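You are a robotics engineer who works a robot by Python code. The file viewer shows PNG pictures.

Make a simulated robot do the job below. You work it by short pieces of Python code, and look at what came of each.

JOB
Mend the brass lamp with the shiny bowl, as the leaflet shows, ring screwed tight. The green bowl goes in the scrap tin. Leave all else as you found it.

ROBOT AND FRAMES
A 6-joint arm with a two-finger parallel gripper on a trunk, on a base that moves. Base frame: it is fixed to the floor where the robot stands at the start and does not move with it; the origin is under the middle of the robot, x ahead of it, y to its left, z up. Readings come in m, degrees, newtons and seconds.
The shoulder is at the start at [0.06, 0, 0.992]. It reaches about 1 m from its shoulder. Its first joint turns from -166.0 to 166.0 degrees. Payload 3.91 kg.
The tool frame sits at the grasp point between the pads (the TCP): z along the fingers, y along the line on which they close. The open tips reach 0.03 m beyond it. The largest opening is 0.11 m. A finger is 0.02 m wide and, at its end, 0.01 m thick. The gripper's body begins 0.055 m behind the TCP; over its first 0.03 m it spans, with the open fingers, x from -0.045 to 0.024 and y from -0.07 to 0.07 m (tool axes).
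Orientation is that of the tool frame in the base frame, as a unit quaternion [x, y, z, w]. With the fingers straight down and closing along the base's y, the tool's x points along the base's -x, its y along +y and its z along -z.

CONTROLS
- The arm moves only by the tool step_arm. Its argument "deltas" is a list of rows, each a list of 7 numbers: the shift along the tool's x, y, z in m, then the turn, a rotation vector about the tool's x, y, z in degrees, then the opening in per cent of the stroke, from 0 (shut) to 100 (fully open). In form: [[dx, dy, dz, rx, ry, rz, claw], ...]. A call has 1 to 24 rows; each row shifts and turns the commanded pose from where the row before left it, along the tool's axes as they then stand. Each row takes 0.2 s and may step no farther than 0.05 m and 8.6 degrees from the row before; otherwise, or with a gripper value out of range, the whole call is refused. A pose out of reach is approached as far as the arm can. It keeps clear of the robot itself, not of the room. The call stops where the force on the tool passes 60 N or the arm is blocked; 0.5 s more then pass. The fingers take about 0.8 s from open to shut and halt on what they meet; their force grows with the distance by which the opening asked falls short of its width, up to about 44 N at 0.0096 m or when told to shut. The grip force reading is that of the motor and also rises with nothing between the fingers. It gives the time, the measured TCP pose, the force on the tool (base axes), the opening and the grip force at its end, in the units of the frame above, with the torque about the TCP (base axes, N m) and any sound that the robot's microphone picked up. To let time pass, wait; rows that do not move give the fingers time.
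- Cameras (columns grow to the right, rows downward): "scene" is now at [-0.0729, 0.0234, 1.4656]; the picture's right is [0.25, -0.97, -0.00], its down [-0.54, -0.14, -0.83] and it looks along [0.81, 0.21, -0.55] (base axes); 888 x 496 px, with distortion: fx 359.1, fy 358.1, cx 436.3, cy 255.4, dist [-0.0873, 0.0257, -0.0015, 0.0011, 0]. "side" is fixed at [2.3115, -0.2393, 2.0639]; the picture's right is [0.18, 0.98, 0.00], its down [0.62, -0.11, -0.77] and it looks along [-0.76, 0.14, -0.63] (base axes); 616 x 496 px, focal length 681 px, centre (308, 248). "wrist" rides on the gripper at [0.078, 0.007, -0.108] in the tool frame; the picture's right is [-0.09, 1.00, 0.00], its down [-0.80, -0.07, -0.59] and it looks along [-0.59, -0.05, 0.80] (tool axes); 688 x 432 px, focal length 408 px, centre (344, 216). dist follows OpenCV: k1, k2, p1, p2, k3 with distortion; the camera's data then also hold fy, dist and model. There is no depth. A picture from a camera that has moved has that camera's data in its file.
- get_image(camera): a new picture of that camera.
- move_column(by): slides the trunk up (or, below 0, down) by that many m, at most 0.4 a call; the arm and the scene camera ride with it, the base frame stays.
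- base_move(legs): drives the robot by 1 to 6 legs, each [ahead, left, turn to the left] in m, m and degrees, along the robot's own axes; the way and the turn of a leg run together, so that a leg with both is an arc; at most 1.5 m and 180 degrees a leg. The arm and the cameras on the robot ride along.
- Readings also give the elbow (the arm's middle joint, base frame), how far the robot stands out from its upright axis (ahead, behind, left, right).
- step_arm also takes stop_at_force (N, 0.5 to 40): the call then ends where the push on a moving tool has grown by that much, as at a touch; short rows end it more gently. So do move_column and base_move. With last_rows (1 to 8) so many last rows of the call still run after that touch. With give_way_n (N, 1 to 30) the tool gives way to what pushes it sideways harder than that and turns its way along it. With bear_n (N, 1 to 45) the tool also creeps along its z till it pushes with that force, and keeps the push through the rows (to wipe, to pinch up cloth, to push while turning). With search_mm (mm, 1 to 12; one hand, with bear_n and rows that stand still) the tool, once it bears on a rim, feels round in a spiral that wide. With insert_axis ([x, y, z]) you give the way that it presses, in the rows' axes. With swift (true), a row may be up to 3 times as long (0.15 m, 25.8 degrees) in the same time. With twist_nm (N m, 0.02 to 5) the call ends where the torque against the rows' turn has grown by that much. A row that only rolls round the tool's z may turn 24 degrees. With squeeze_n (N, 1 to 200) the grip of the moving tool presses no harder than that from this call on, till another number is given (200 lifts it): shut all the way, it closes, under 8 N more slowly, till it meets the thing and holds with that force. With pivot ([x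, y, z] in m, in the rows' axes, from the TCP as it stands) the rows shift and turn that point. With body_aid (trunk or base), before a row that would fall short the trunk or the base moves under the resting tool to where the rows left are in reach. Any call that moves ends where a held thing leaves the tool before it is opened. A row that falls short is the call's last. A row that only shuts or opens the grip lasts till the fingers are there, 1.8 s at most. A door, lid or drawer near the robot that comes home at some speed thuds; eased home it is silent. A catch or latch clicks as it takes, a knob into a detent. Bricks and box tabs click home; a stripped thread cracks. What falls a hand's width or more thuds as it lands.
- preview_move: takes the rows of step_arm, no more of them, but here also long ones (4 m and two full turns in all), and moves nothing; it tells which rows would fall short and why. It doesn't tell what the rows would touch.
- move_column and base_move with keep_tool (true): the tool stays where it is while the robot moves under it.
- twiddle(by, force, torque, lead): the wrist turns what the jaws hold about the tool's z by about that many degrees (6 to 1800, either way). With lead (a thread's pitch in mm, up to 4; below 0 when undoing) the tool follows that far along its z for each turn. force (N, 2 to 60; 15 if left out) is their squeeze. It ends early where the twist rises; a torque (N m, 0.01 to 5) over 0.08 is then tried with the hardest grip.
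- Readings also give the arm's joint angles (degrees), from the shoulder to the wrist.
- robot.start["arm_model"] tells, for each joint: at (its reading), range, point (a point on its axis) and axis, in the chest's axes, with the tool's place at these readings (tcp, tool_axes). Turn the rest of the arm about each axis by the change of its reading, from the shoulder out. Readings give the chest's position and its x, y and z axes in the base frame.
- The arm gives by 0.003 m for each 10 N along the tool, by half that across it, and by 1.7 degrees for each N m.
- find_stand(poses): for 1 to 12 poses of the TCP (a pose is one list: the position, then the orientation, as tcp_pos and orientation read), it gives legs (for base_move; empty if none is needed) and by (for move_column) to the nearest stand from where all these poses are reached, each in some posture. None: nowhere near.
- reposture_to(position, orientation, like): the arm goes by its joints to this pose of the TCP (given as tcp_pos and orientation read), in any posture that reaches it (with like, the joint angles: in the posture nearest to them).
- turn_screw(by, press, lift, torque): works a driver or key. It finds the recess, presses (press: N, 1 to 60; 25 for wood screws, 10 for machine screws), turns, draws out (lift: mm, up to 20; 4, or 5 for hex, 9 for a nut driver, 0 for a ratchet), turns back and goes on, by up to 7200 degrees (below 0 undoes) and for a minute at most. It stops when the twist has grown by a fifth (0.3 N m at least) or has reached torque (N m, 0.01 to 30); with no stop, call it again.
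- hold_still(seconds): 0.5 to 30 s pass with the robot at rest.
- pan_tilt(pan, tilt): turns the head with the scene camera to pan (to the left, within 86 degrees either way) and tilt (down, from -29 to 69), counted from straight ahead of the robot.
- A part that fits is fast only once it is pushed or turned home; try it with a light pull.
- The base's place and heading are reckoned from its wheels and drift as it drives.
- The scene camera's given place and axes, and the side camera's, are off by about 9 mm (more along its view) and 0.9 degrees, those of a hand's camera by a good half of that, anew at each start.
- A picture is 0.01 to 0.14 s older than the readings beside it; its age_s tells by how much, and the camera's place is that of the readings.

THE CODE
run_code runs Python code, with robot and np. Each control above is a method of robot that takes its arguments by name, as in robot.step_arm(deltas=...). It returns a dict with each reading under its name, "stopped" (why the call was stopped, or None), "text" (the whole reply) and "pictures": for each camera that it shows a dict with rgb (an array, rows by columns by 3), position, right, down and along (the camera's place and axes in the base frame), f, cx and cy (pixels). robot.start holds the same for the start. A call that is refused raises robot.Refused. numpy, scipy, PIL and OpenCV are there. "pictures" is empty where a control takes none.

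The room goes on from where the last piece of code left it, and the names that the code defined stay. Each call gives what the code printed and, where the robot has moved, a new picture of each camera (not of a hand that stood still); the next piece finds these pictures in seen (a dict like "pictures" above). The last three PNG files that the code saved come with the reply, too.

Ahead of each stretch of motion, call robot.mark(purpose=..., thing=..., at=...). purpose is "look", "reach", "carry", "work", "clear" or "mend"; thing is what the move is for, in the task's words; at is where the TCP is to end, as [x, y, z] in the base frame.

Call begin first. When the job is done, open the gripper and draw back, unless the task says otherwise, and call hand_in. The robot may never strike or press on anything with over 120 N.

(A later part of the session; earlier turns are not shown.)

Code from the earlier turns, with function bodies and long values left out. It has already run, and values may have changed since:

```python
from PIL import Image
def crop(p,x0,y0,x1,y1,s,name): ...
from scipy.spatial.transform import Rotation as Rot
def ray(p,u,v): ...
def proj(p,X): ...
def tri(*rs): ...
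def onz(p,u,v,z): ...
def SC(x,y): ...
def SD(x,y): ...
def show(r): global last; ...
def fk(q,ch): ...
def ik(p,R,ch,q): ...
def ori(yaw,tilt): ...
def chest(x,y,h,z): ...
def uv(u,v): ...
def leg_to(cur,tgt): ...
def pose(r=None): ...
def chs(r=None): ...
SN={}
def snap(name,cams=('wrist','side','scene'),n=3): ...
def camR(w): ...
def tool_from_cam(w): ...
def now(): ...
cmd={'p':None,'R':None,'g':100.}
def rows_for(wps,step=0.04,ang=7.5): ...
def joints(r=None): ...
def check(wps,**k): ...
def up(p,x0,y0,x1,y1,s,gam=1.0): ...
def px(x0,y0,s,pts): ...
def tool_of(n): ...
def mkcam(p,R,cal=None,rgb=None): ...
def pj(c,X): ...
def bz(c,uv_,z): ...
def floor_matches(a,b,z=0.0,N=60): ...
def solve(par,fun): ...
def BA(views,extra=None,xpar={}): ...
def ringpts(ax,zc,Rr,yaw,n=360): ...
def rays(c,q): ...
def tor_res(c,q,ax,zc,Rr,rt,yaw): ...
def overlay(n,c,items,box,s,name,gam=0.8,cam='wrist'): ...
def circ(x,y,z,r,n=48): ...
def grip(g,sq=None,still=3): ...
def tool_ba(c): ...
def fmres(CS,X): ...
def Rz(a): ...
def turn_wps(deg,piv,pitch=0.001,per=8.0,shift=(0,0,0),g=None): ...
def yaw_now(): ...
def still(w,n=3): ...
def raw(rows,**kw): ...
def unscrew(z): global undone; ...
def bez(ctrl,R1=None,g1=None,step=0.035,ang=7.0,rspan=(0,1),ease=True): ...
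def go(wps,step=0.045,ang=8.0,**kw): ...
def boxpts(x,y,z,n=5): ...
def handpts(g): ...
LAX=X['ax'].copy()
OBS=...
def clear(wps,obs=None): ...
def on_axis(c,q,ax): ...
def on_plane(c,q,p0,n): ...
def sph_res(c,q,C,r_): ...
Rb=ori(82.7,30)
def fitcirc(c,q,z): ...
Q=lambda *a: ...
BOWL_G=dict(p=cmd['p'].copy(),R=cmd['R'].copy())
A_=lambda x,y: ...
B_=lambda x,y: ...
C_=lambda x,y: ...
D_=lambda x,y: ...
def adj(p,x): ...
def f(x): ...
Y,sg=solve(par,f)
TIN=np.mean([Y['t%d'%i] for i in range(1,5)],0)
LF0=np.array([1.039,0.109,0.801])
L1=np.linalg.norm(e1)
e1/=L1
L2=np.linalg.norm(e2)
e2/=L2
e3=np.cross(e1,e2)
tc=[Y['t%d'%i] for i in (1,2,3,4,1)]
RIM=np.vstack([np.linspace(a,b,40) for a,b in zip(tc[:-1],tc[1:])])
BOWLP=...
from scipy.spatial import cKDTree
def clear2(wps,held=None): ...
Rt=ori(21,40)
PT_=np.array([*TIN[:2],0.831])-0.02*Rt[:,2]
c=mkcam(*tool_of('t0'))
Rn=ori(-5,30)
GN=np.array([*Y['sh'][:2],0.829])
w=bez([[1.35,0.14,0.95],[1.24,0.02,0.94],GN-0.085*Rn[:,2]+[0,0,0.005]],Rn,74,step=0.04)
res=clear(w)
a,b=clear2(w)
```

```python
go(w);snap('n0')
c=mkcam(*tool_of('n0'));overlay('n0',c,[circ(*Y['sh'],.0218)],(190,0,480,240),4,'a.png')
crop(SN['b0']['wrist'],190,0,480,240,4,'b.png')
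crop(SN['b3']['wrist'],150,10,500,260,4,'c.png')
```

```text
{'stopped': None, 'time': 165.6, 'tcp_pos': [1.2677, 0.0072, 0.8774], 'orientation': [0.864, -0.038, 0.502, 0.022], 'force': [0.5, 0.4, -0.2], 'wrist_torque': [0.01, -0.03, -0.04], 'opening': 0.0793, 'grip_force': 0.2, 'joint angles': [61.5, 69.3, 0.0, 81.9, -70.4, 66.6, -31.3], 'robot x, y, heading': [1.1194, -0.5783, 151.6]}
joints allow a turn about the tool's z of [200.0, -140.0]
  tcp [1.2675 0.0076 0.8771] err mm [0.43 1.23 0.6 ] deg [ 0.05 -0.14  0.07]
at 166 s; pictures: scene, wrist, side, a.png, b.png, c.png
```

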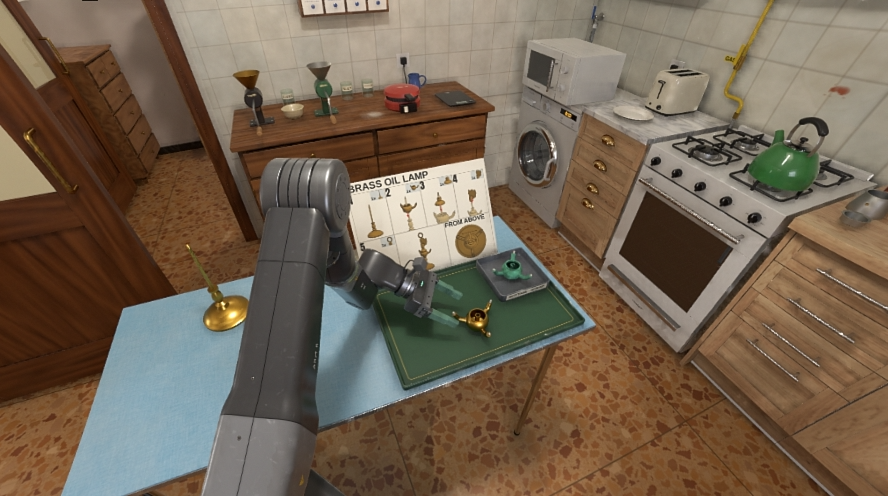

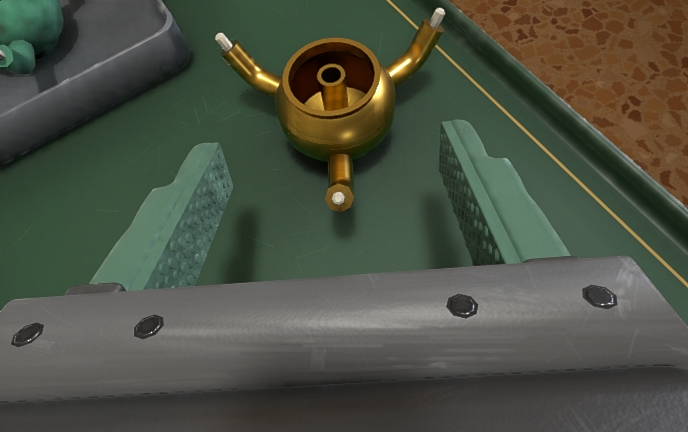

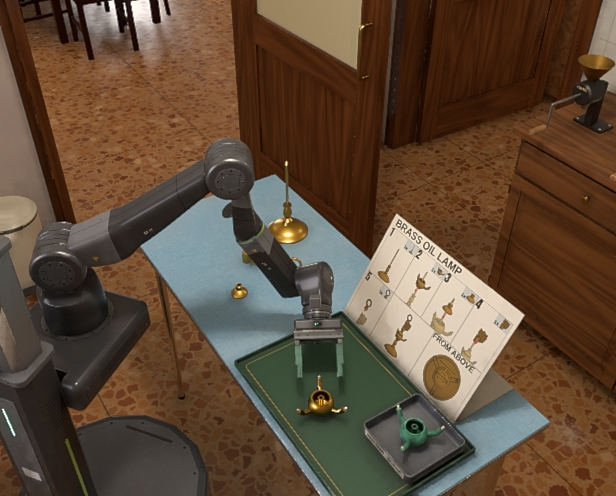

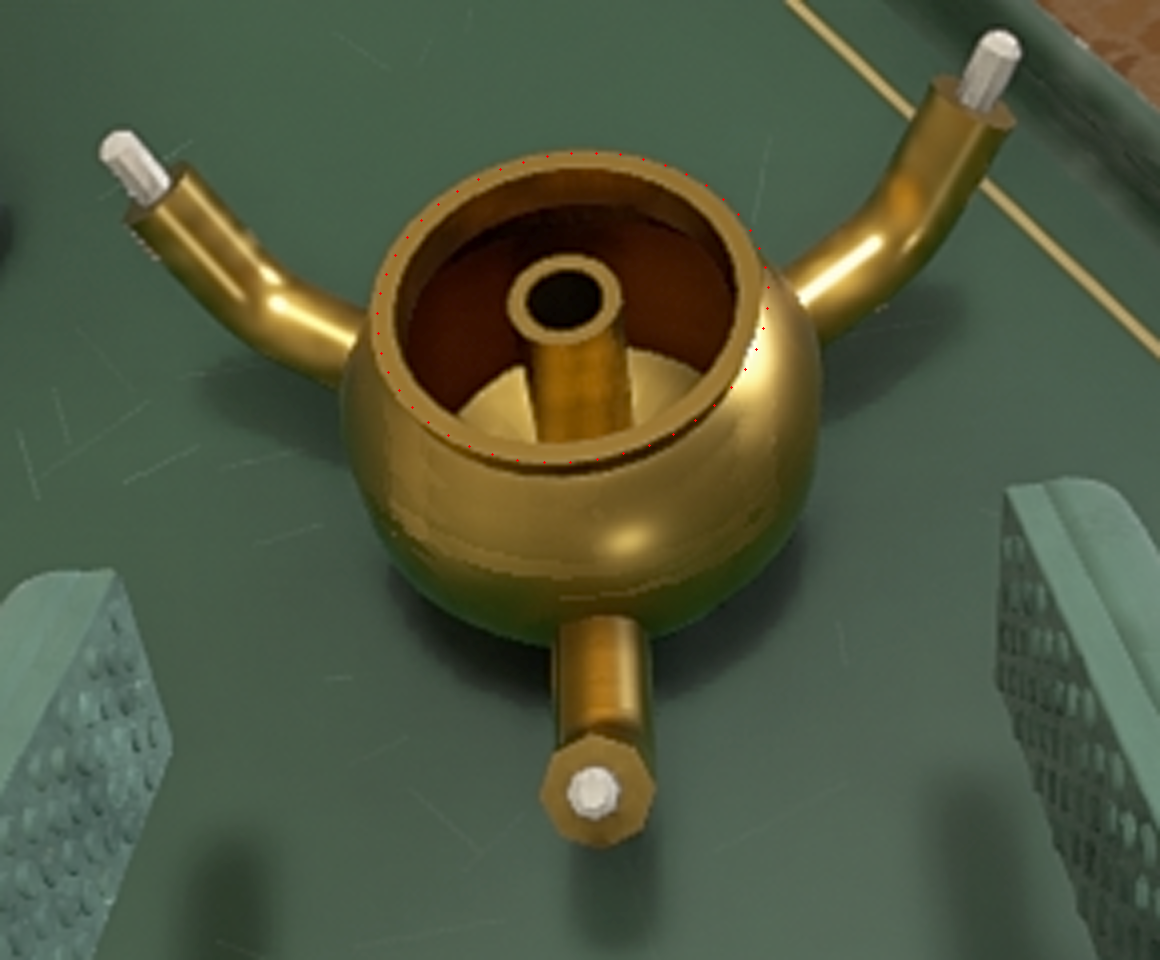

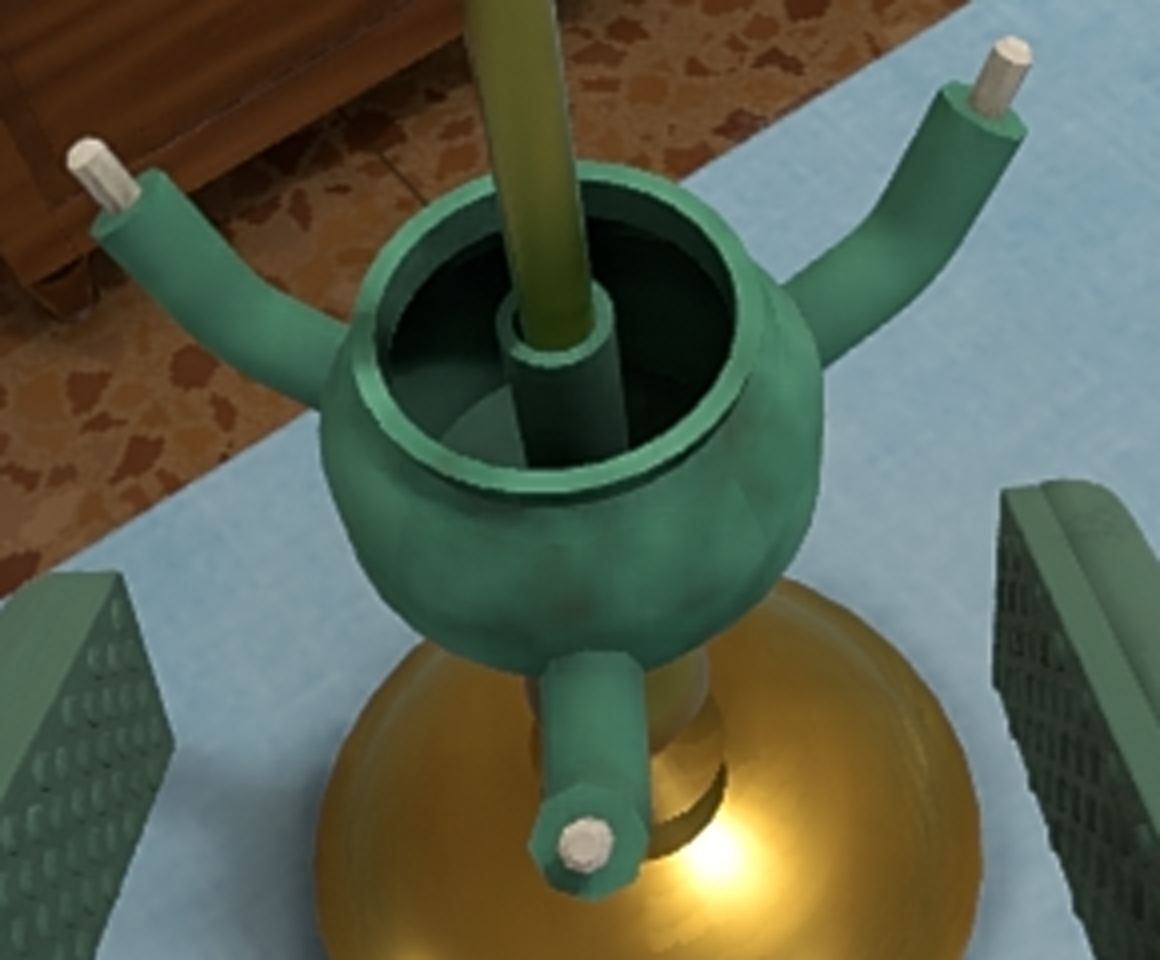

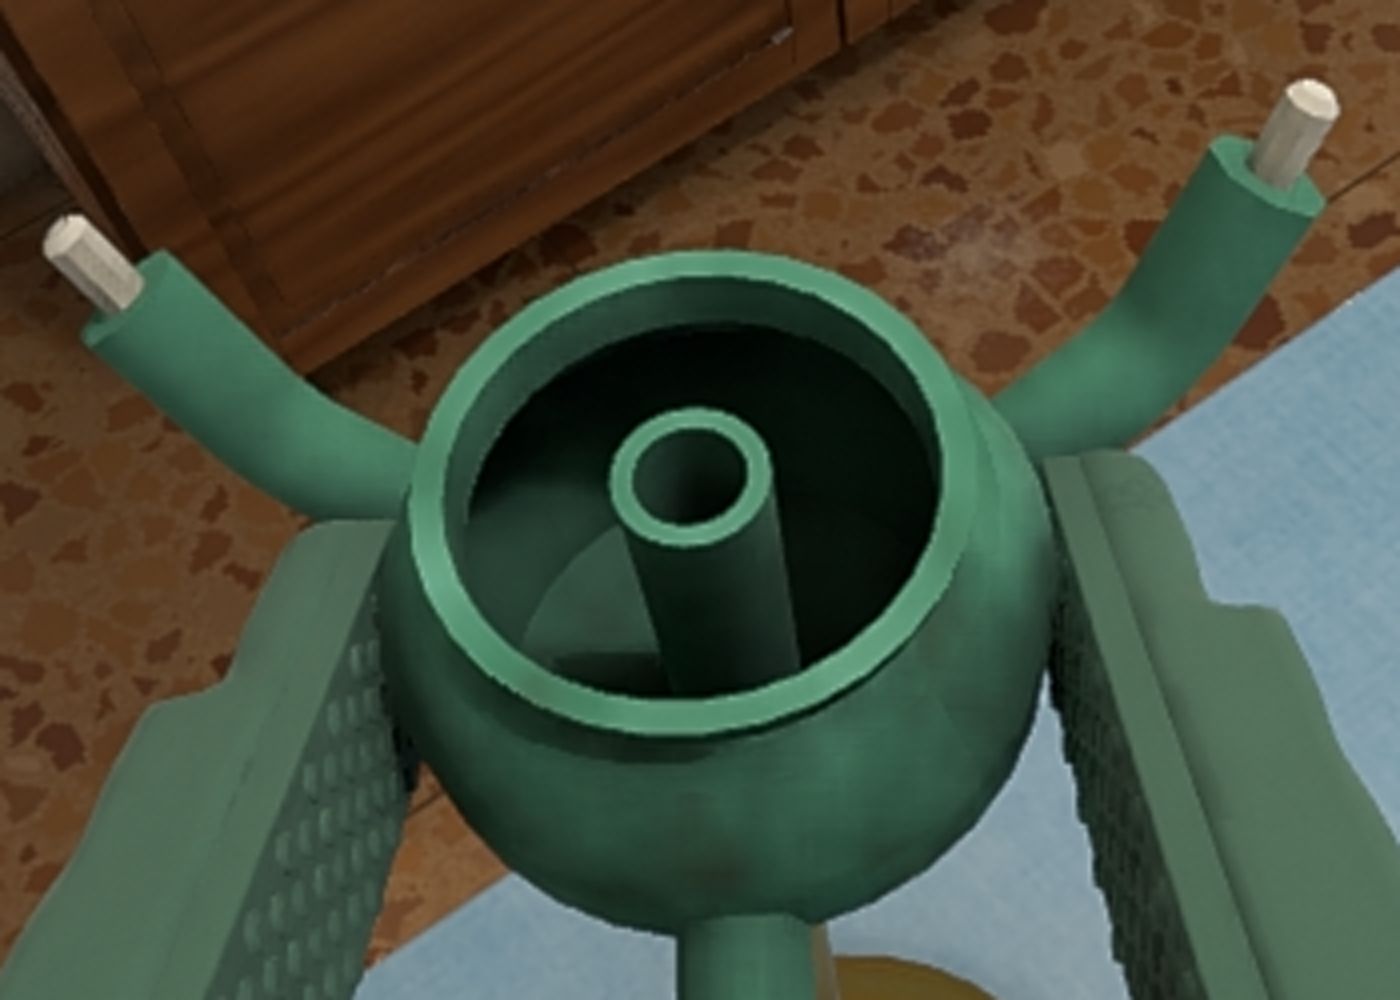

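```python
BO={'n0':dict(w=px(190,0,4,[(118,147),(1000,45),(594,792)]),t=px(190,0,4,(565,299)),rim=px(190,0,4,[(371,315),(420,215),(500,165),(585,150),(690,180),(750,250),(757,330),(700,415),(620,456),(540,464),(450,440),(395,390)])),
'b0':dict(w=px(190,0,4,[(85,154),(1013,52),(586,845)]),t=px(190,0,4,(555,320)),rim=px(220,40,5,[(290,230),(335,345),(430,402),(540,418),(650,395),(760,310),(798,195),(750,70),(610,5),(400,48),(320,125)])),
'b3':dict(w=px(150,10,4,[(64,233),(1314,98)]),t=px(150,10,4,(691,477)),rim=px(150,10,4,[(409,510),(470,355),(580,278),(720,249),(860,290),(955,385),(977,480),(940,610),(830,705),(680,736),(530,700),(440,610)]))}
def bowl_res(c,ob,p,R,sh):
    rw,zw,rr,zt=sh;a=np.radians([60,-60,180]);W=np.c_[rw*np.cos(a),rw*np.sin(a),[zw]*3]@R.T+p
    o=[(pj(c,W[:len(ob['w'])])-ob['w'])/.4,(pj(c,p+R[:,2]*zt)-ob['t'])/.4]
    o.append((np.linalg.norm(on_plane(c,ob['rim'],p,R[:,2])-p,axis=1)-rr)/0.0002);return o
cams={n:mkcam(*tool_of(n)) for n in BO}
def bR(x): return Rot.from_rotvec([x[4],x[5],0]).as_matrix()@Rz(x[3])
def f(x):
    o=[(x['sh']-[.0612,0,.0218,-.002])/[.0003,.002,.001,.002],x['n0'][4:]/.003,x['b0'][4:]/.003,x['b3'][4:]/.01]
    for n in BO: o+=bowl_res(cams[n],BO[n],x[n][:3],bR(x[n]),x['sh'])
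    return o
Z,sg=solve({'sh':[.0612,0,.0218,-.002],'n0':[*Y['sh'],-5,0,0],'b0':[*LAX,.946,82,0,0],'b3':[*LAX,1.113,82,0,0]},f)
for k in Z: print(k,Z[k],sg[k])
p,R=tool_of('b3');RIM_T=R.T@(Z['b3'][:3]-p);print('rim in tool',RIM_T,R.T@bR(Z['b3'])[:,2])
Rn=ori(Z['n0'][3],30);tg=Z['n0'][:3]-Rn@(RIM_T*[1,0,1])-(tool_of('n0')[0]-cmd['p']);print(tg)
go([(tg-0.02*Rn[:,2]+[0,0,0.001],Rn,68,0.03),(tg,None,64,0.012)]);snap('n1')
Image.fromarray(np.hstack([up(SN[n]['wrist'],200,30,470,290,3,.8) for n in ['b2','n1']])).save('a.png')
```

```text
rms 0.8756732116795971 67
sh [0.0611 0.0005 0.022  0.0001] [0.0003 0.0001 0.0001 0.0002]
n0 [ 1.3416  0.0006  0.8516 -4.5492 -0.0006 -0.0036] [0.0007 0.0001 0.0008 0.1091 0.0022 0.0032]
b0 [ 0.6672  0.0007  0.9452 83.1835  0.0025  0.0005] [0.0001 0.0006 0.0007 0.1034 0.0029 0.0021]
b3 [ 0.668   0.0015  1.1119 82.9768  0.0179 -0.0012] [0.0001 0.0004 0.0006 0.1346 0.0069 0.0029]
rim in tool [ 0.0201 -0.      0.0102] [ 0.8581  0.0019 -0.5135]
[1.3224 0.0009 0.8387]
{'stopped': None, 'time': 167.2, 'tcp_pos': [1.3229, 0.0025, 0.8403], 'orientation': [0.865, -0.036, 0.501, 0.018], 'force': [-0.5, 0.1, 1.0], 'wrist_torque': [0.0, -0.03, 0.02], 'opening': 0.0695, 'grip_force': 0.1, 'joint angles': [67.9, 73.4, 0.0, 81.1, -77.7, 62.6, -28.5], 'robot x, y, heading': [1.1194, -0.5783, 151.6]}
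joints allow a turn about the tool's z of [200.0, -140.0]
  tcp [1.3233 0.0022 0.8396] err mm [0.98 1.3  0.92] deg [ 0.26 -0.12  0.  ]
at 167 s; pictures: scene, wrist, side, a.png
```

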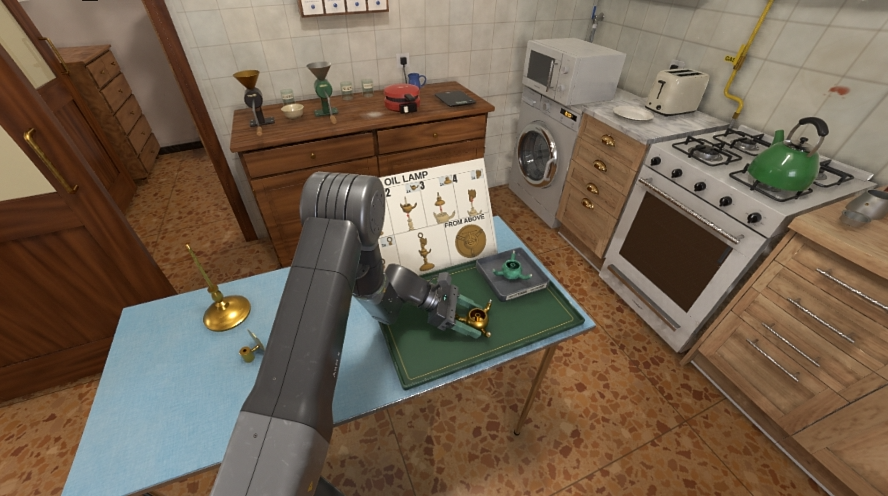

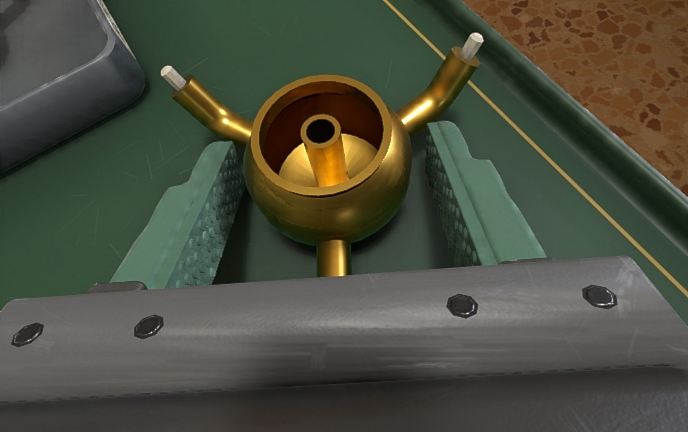

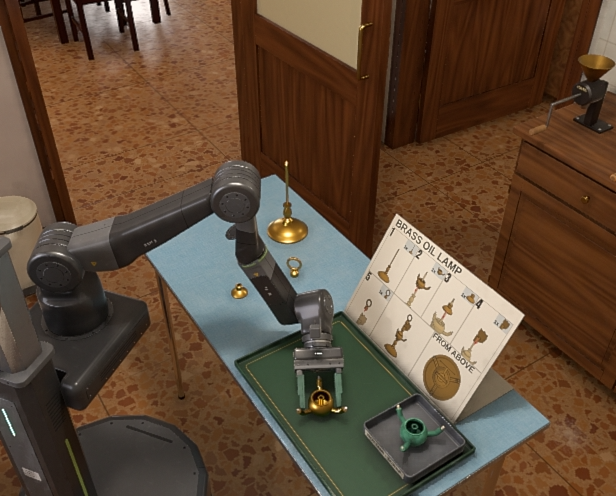

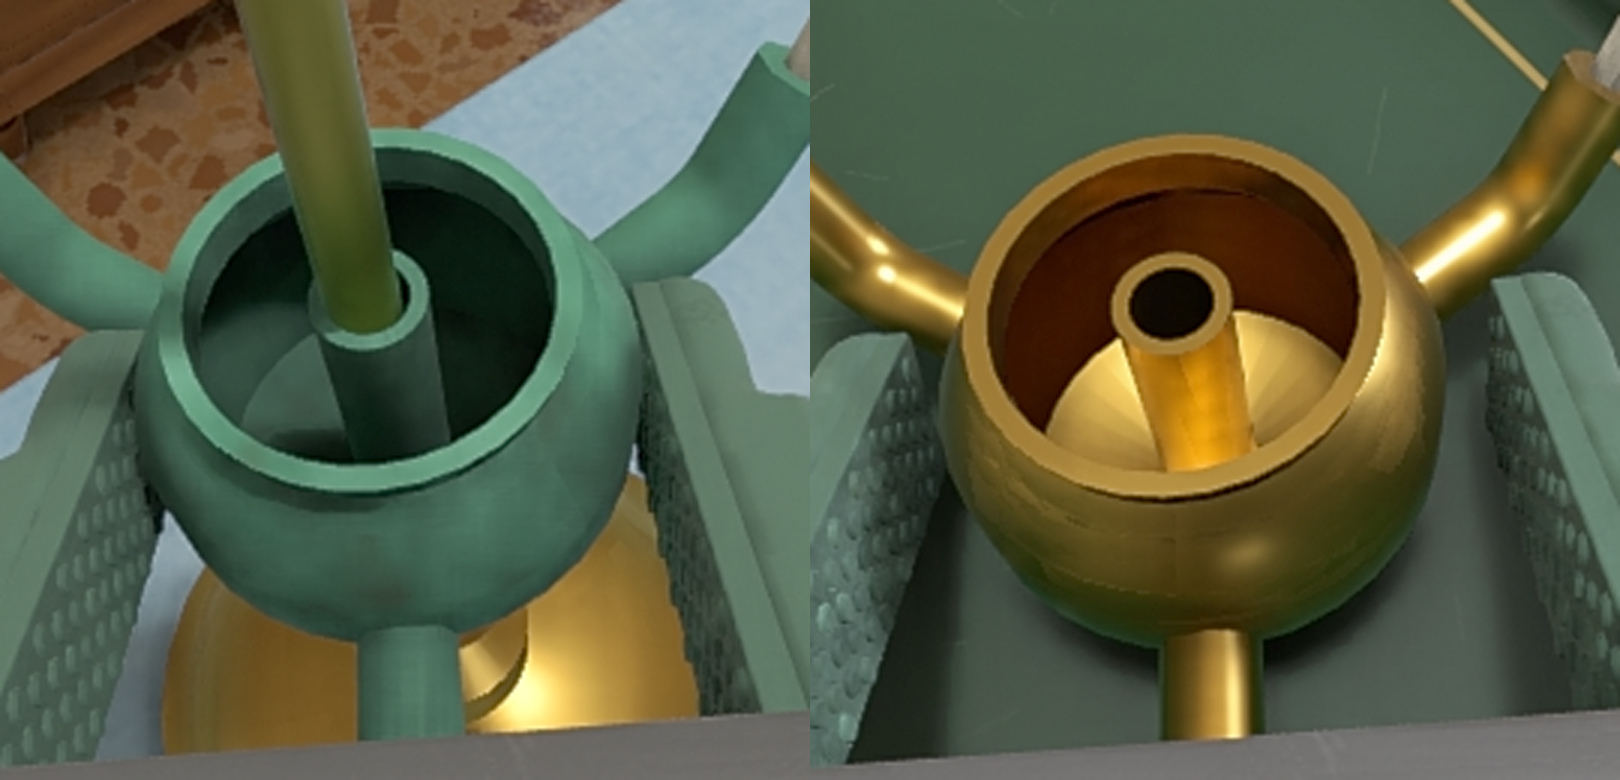

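```python
grip(0,200);snap('n2')
assert 0.054<last['opening']<0.061
YAW=73
Rb2=ori(YAW,30);tg=np.array([*LAX,1.107])-Rb2@RIM_T
robot.mark(purpose='carry',thing='shiny bowl',at=list(map(float,tg-[0,0,0.162])))
del OBS['shiny']
w=bez([cmd['p']+[0,0,0.14],[1.22,-0.04,1.12],[0.85,-0.05,1.16],tg+[0.02,0,0.07],tg],Rb2,step=0.04,rspan=(0.08,0.92));check(w);res=clear(w);a,b=clear2(w,BOWLP)
rows,_,tr=rows_for(w,0.005,3);m=min(np.hypot(np.linalg.norm((BOWLP@R.T+p)[:,:2]-LAX,axis=1),np.maximum((BOWLP@R.T+p)[:,2]-1.047,0)).min() for p,R in tr);print(m,[x[0] for x in w[-6:]])
assert a>0.03 and m>0.012
go(w);snap('n3')
crop(SN['n3']['wrist'],150,10,500,290,4,'a.png')
Image.fromarray(np.hstack([up(SN[n]['side'],258,128,315,190,12) for n in('b3','n3')])).save('b.png')
```

```text
{'stopped': None, 'time': 168.2, 'tcp_pos': [1.3226, 0.0022, 0.8404], 'orientation': [0.865, -0.035, 0.501, 0.02], 'force': [-0.9, 0.5, -0.4], 'wrist_torque': [0.02, 0.02, -0.01], 'opening': 0.056, 'grip_force': 44.1, 'joint angles': [67.8, 73.4, 0.0, 81.1, -77.5, 62.6, -28.7], 'robot x, y, heading': [1.1194, -0.5783, 151.6]}
mean force [-0.37, -0.01, -0.09]
joints allow a turn about the tool's z of [200.0, -140.0]
27 rows; min [  8.  34.  79. -79.  56. -63.   0.] max [ 68.  72. 105. -75.  64. -30.   0.] maxstep [4. 4. 3. 1. 1. 2. 0.]
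{'foot': 0.241, 'rod': 0.021, 'ring': 0.168, 'shieldP': 0.222, 'lidP': 0.169, 'green': 0.129, 'table': 0.021}
leaflet 0.079 tin rim 0.05
0.01822348598427719 [array([ 0.751 , -0.0255,  1.1382]), array([ 0.7242, -0.0232,  1.1344]), array([ 0.7008, -0.021 ,  1.1282]), array([ 0.6818, -0.0189,  1.1192]), array([ 0.6688, -0.0174,  1.1072]), array([ 0.6627, -0.017 ,  1.0947])]
{'stopped': None, 'time': 175.1, 'tcp_pos': [0.6639, -0.017, 1.093], 'orientation': [0.698, 0.513, 0.402, -0.297], 'force': [-0.6, 0.1, -0.4], 'wrist_torque': [-0.03, 0.02, -0.02], 'opening': 0.056, 'grip_force': 43.8, 'joint angles': [8.2, 48.9, 0.0, 79.8, -75.6, 57.5, -60.5], 'robot x, y, heading': [1.1194, -0.5783, 151.6]}
joints allow a turn about the tool's z of [230.0, -110.0]
  tcp [ 0.6644 -0.0174  1.0924] err mm [ 1.71 -0.44 -2.29] deg [-0.04  0.13 -0.14]
at 175 s; pictures: scene, wrist, side, a.png, b.png
```

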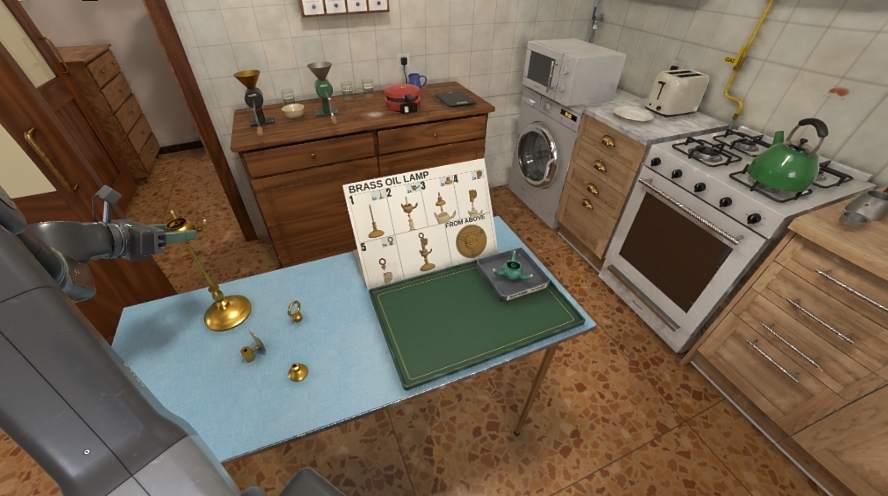

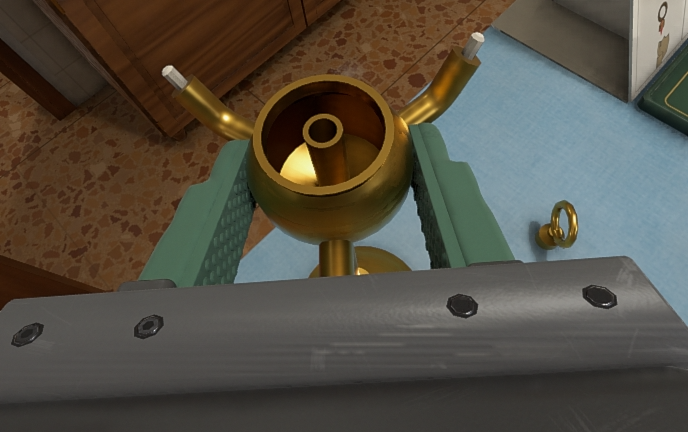

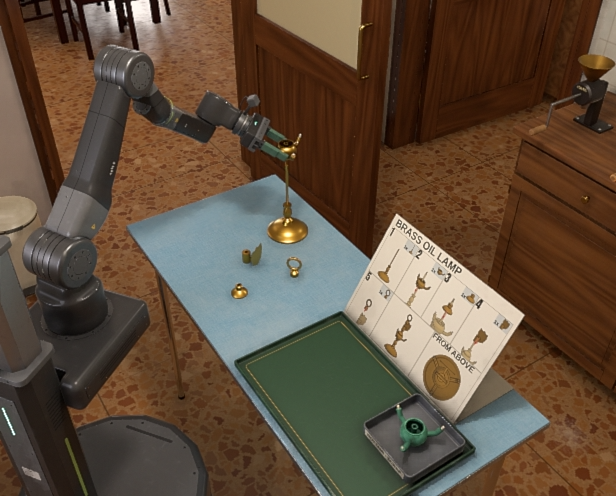

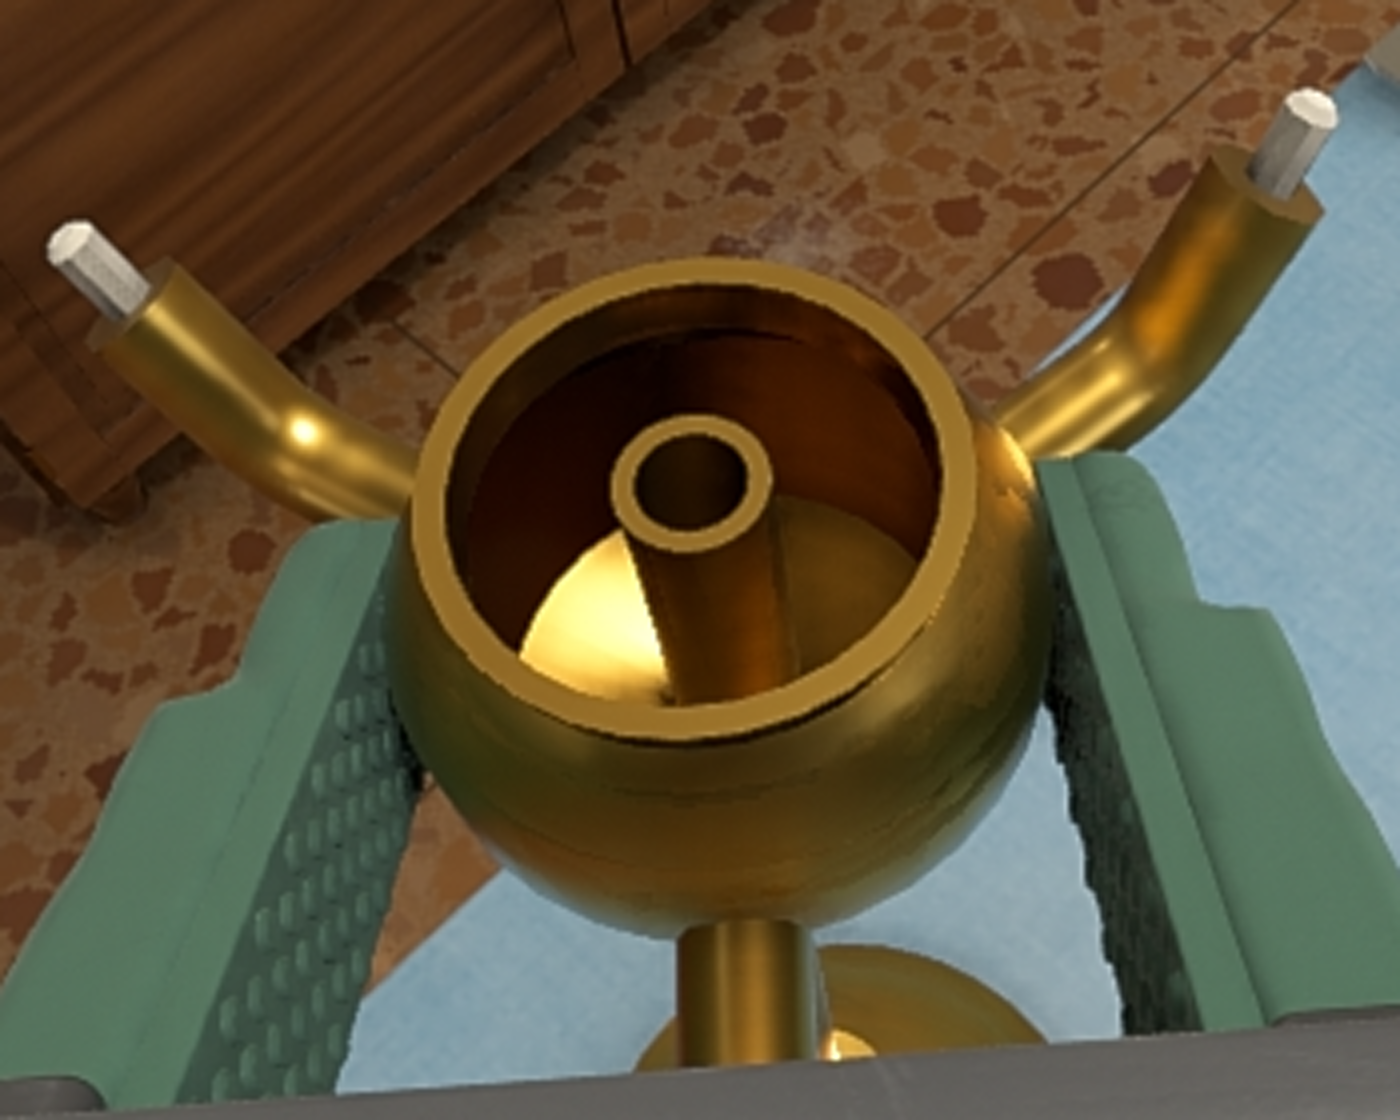

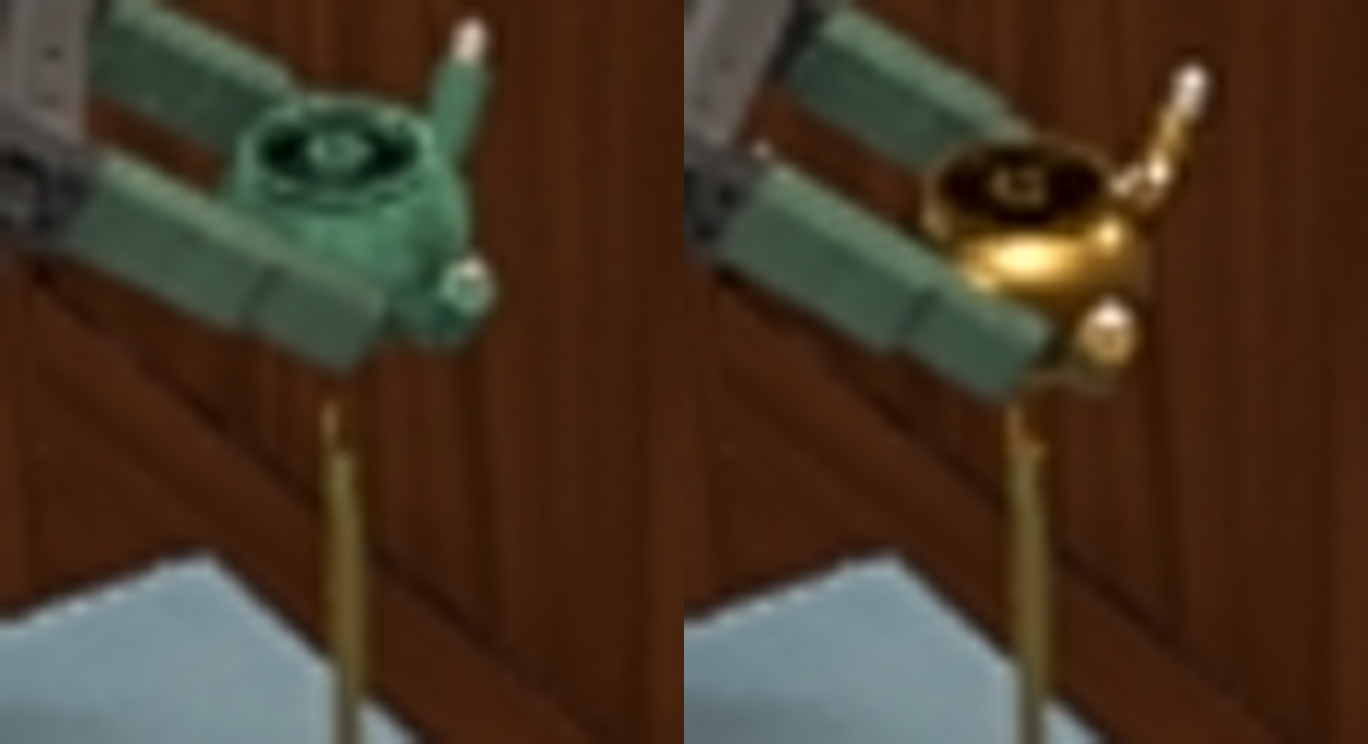

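```python
def relpose(n,refs):
    fm={}
    for a in refs:
        for k,z in(('f',0.0),('t',0.801)):
            pa,pb=floor_matches(a,n,z)
            if len(pa)>=12: fm[(a,z)]=(pa,pb)
    print({k:len(v[0]) for k,v in fm.items()});T0={k:tool_of(k) for k in refs+[n]}
    def T(k,x): return T0[k][0]+x[k][:3],Rot.from_rotvec(x[k][3:]).as_matrix()@T0[k][1]
    def f(x):
        o=[x[k]/np.r_[[.0006]*3,[.002]*3] for k in T0]
        for (a,z),(pa,pb) in fm.items(): o.append((pj(mkcam(*T(n,x)),bz(mkcam(*T(a,x)),pa,z)[0])-pb)/.25)
        return o
    x,sg=solve({k:np.zeros(6) for k in T0},f);print({k:x[k][:3] for k in x},sg[n][:3]);return {k:T(k,x) for k in T0}
TT=relpose('n3',['b3','l3','s3','s2','l0','s0'])
BO['n3']=dict(w=px(150,10,4,[(69,241),(1312,108)]),t=px(150,10,4,(692,483)),rim=px(150,10,4,[(411,515),(470,364),(580,285),(720,256),(860,295),(955,390),(977,485),(940,617),(830,711),(680,741),(530,705),(440,613)]))
c=mkcam(*TT['n3']);z_,sg=solve({'a':[*LAX,1.105,YAW,0,0]},lambda x:bowl_res(c,BO['n3'],x['a'][:3],bR(x['a']),Z['sh'])+[x['a'][4:]/.01]);a=z_['a'];print(a,sg['a'])
print('bottom',a[:3]-0.046*bR(a)[:,2])
print('tip from s0',on_axis(mkcam(*TT['s0']),px(230,0,5,(440,63)),LAX),tri(*[(mkcam(*TT[n])['position'],rays(mkcam(*TT[n]),q)[0]) for n,q in[('s0',px(230,0,5,(440,63))),('s2',px(60,30,4,(990,224)))]]))
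overlay('n3',c,[circ(*LAX,0.8025,.062,200)]+[circ(*LAX,z,.004,24) for z in(0.9,0.94,0.98)],(300,230,420,290),10,'a.png')
```

```text
{('b3', 0.0): 60, ('b3', 0.801): 44, ('l3', 0.0): 60, ('l3', 0.801): 41, ('s3', 0.0): 30, ('s3', 0.801): 34, ('s2', 0.0): 30, ('s2', 0.801): 38, ('l0', 0.0): 56, ('l0', 0.801): 43, ('s0', 0.0): 42, ('s0', 0.801): 22}
rms 0.2811838496421956 1042
{'b3': array([-0.0005,  0.0001,  0.0002]), 'l3': array([ 0.0003, -0.0001, -0.0002]), 's3': array([-0.0003, -0.0004, -0.0003]), 's2': array([ 0.0005,  0.0002, -0.0006]), 'l0': array([-0.0001,  0.0004, -0.    ]), 's0': array([ 0.0002, -0.0003,  0.0002]), 'n3': array([-0.    ,  0.0002,  0.0005])} [0.0003 0.0002 0.0003]
rms 0.9736404268245435 20
[ 0.6699  0.0007  1.1045 73.1603  0.0106  0.0001] [0.0001 0.0002 0.0003 0.1362 0.0058 0.0032]
bottom [0.6699 0.0012 1.0585]
tip from s0 [0.6684 0.001  1.0468] (array([0.6684, 0.0011, 1.0469]), [9.808189270469189e-05, 9.808189270474326e-05])
at 175 s; pictures: a.png
```

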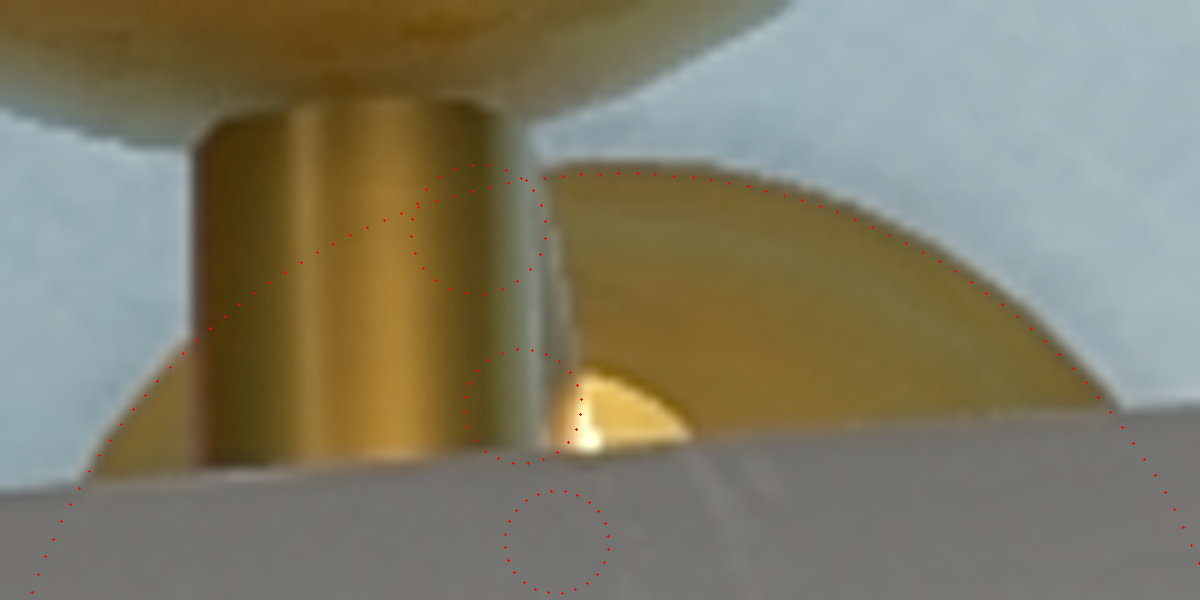

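```python
p,R=TT['n3'];BOT_T=R.T@(a[:3]-0.046*bR(a)[:,2]-p);ROD=np.array([0.6684,0.0011])
go([(cmd['p']+[-0.0015,0.0001,-0.007],None,None)],step=0.004);snap('n4')
TT=relpose('n4',['n3','b3','l3','s3','s0']);p,R=TT['n4'];e=ROD-(p+R@BOT_T)[:2];print('bottom',p+R@BOT_T,e)
assert np.linalg.norm(e)<0.002
r=go([(cmd['p']+[*e,-0.003],None,None),(cmd['p']+[*e,-0.030],None,None)],step=0.002,stop_at_force=4);snap('n5')
```

```text
{'stopped': None, 'time': 175.9, 'tcp_pos': [0.6623, -0.0164, 1.0867], 'orientation': [0.698, 0.514, 0.401, -0.297], 'force': [-0.1, -0.8, -1.8], 'wrist_torque': [-0.06, -0.01, -0.02], 'opening': 0.056, 'grip_force': 44.3, 'joint angles': [8.2, 49.7, 0.0, 79.6, -75.9, 57.4, -59.9], 'robot x, y, heading': [1.1194, -0.5783, 151.6]}
joints allow a turn about the tool's z of [230.0, -110.0]
  tcp [ 0.6627 -0.0163  1.0867] err mm [ 1.52  0.53 -1.02] deg [-0.11  0.15 -0.09]
{('n3', 0.0): 60, ('n3', 0.801): 57, ('b3', 0.0): 60, ('b3', 0.801): 44, ('l3', 0.0): 60, ('l3', 0.801): 47, ('s3', 0.0): 33, ('s3', 0.801): 39, ('s0', 0.0): 44, ('s0', 0.801): 21}
rms 0.40124484716506104 966
{'n3': array([-0.    ,  0.0004,  0.0006]), 'b3': array([-0.0004,  0.0003,  0.0003]), 'l3': array([ 0.0003,  0.0001, -0.0001]), 's3': array([-0.0002, -0.0004, -0.0003]), 's0': array([ 0.0002, -0.0002,  0.0002]), 'n4': array([ 0.0001, -0.0002, -0.0007])} [0.0003 0.0003 0.0003]
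bottom [0.6683 0.0019 1.0516] [ 0.0001 -0.0008]
{'stopped': None, 'time': 179.4, 'tcp_pos': [0.6626, -0.0154, 1.055], 'orientation': [0.697, 0.515, 0.401, -0.297], 'force': [0.6, -1.0, -2.3], 'wrist_torque': [-0.07, 0.0, 0.0], 'opening': 0.056, 'grip_force': 43.8, 'joint angles': [8.5, 52.3, 0.0, 80.5, -78.2, 56.4, -56.0], 'robot x, y, heading': [1.1194, -0.5783, 151.6]}
joints allow a turn about the tool's z of [220.0, -110.0]
  tcp [ 0.6623 -0.0157  1.0557] err mm [ 1.02  1.9  -2.04] deg [-0.06  0.08 -0.09]
at 179 s; pictures: scene, wrist, side
```

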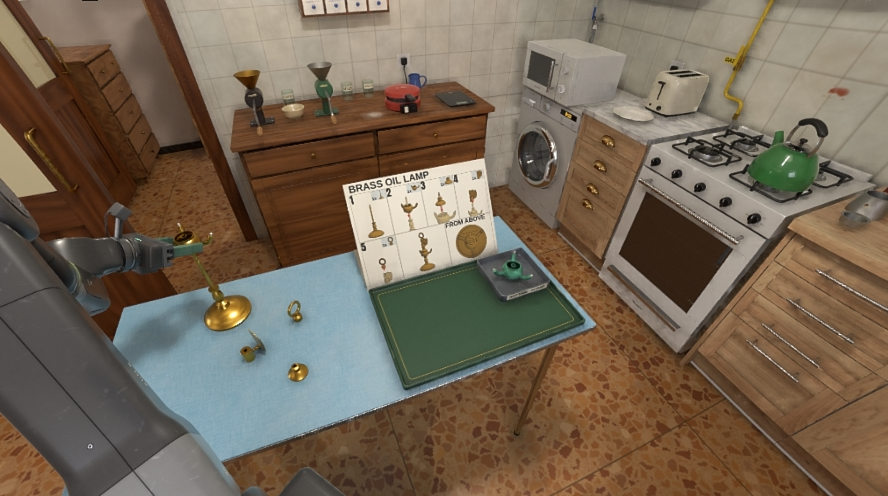

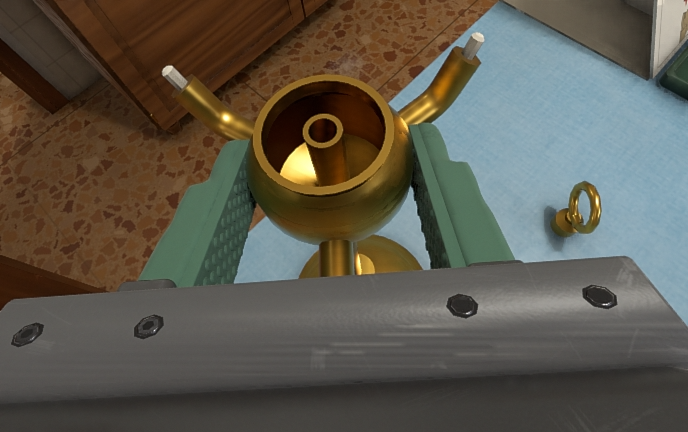

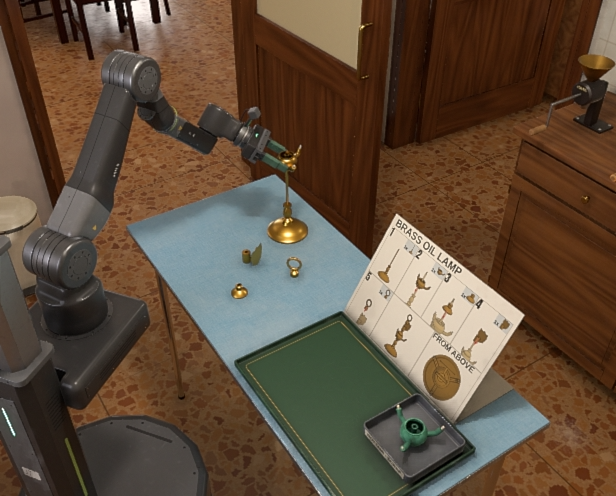

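```python
p0=cmd['p']+[0,-0.0005,0]
r=go([([*p0[:2],1.048],None,None,0.005),([*p0[:2],0.942],None,None,0.005),([*p0[:2],0.928],None,None,0.002)],stop_at_force=5);snap('n6')
Image.fromarray(np.hstack([up(SN[n]['wrist'],200,30,470,290,3,.8) for n in ['b2','n6']])).save('a.png')
```

```text
{'stopped': "stopped in row 6: the force on the tool changed by as much as was asked; the commanded pose now lies on the row's line, as far along as the tool got", 'time': 186.3, 'tcp_pos': [0.6617, -0.0172, 0.9336], 'orientation': [0.697, 0.513, 0.403, -0.298], 'force': [1.2, 0.4, -0.2], 'wrist_torque': [0.02, 0.05, -0.04], 'opening': 0.056, 'grip_force': 43.9, 'joint angles': [9.4, 64.2, 0.0, 80.9, -87.5, 54.5, -41.0], 'robot x, y, heading': [1.1194, -0.5783, 151.6]}
joints allow a turn about the tool's z of [210.0, -130.0]
stopped in row 6 the force on the tool changed by as much as was asked; the commanded pose now lies on the row's line, as far along as the tool got
  tcp [ 0.6622 -0.0174  0.9335] err mm [0.86 0.68 0.  ] deg [ 0.03  0.01 -0.23]
at 186 s; pictures: scene, wrist, side, a.png
```

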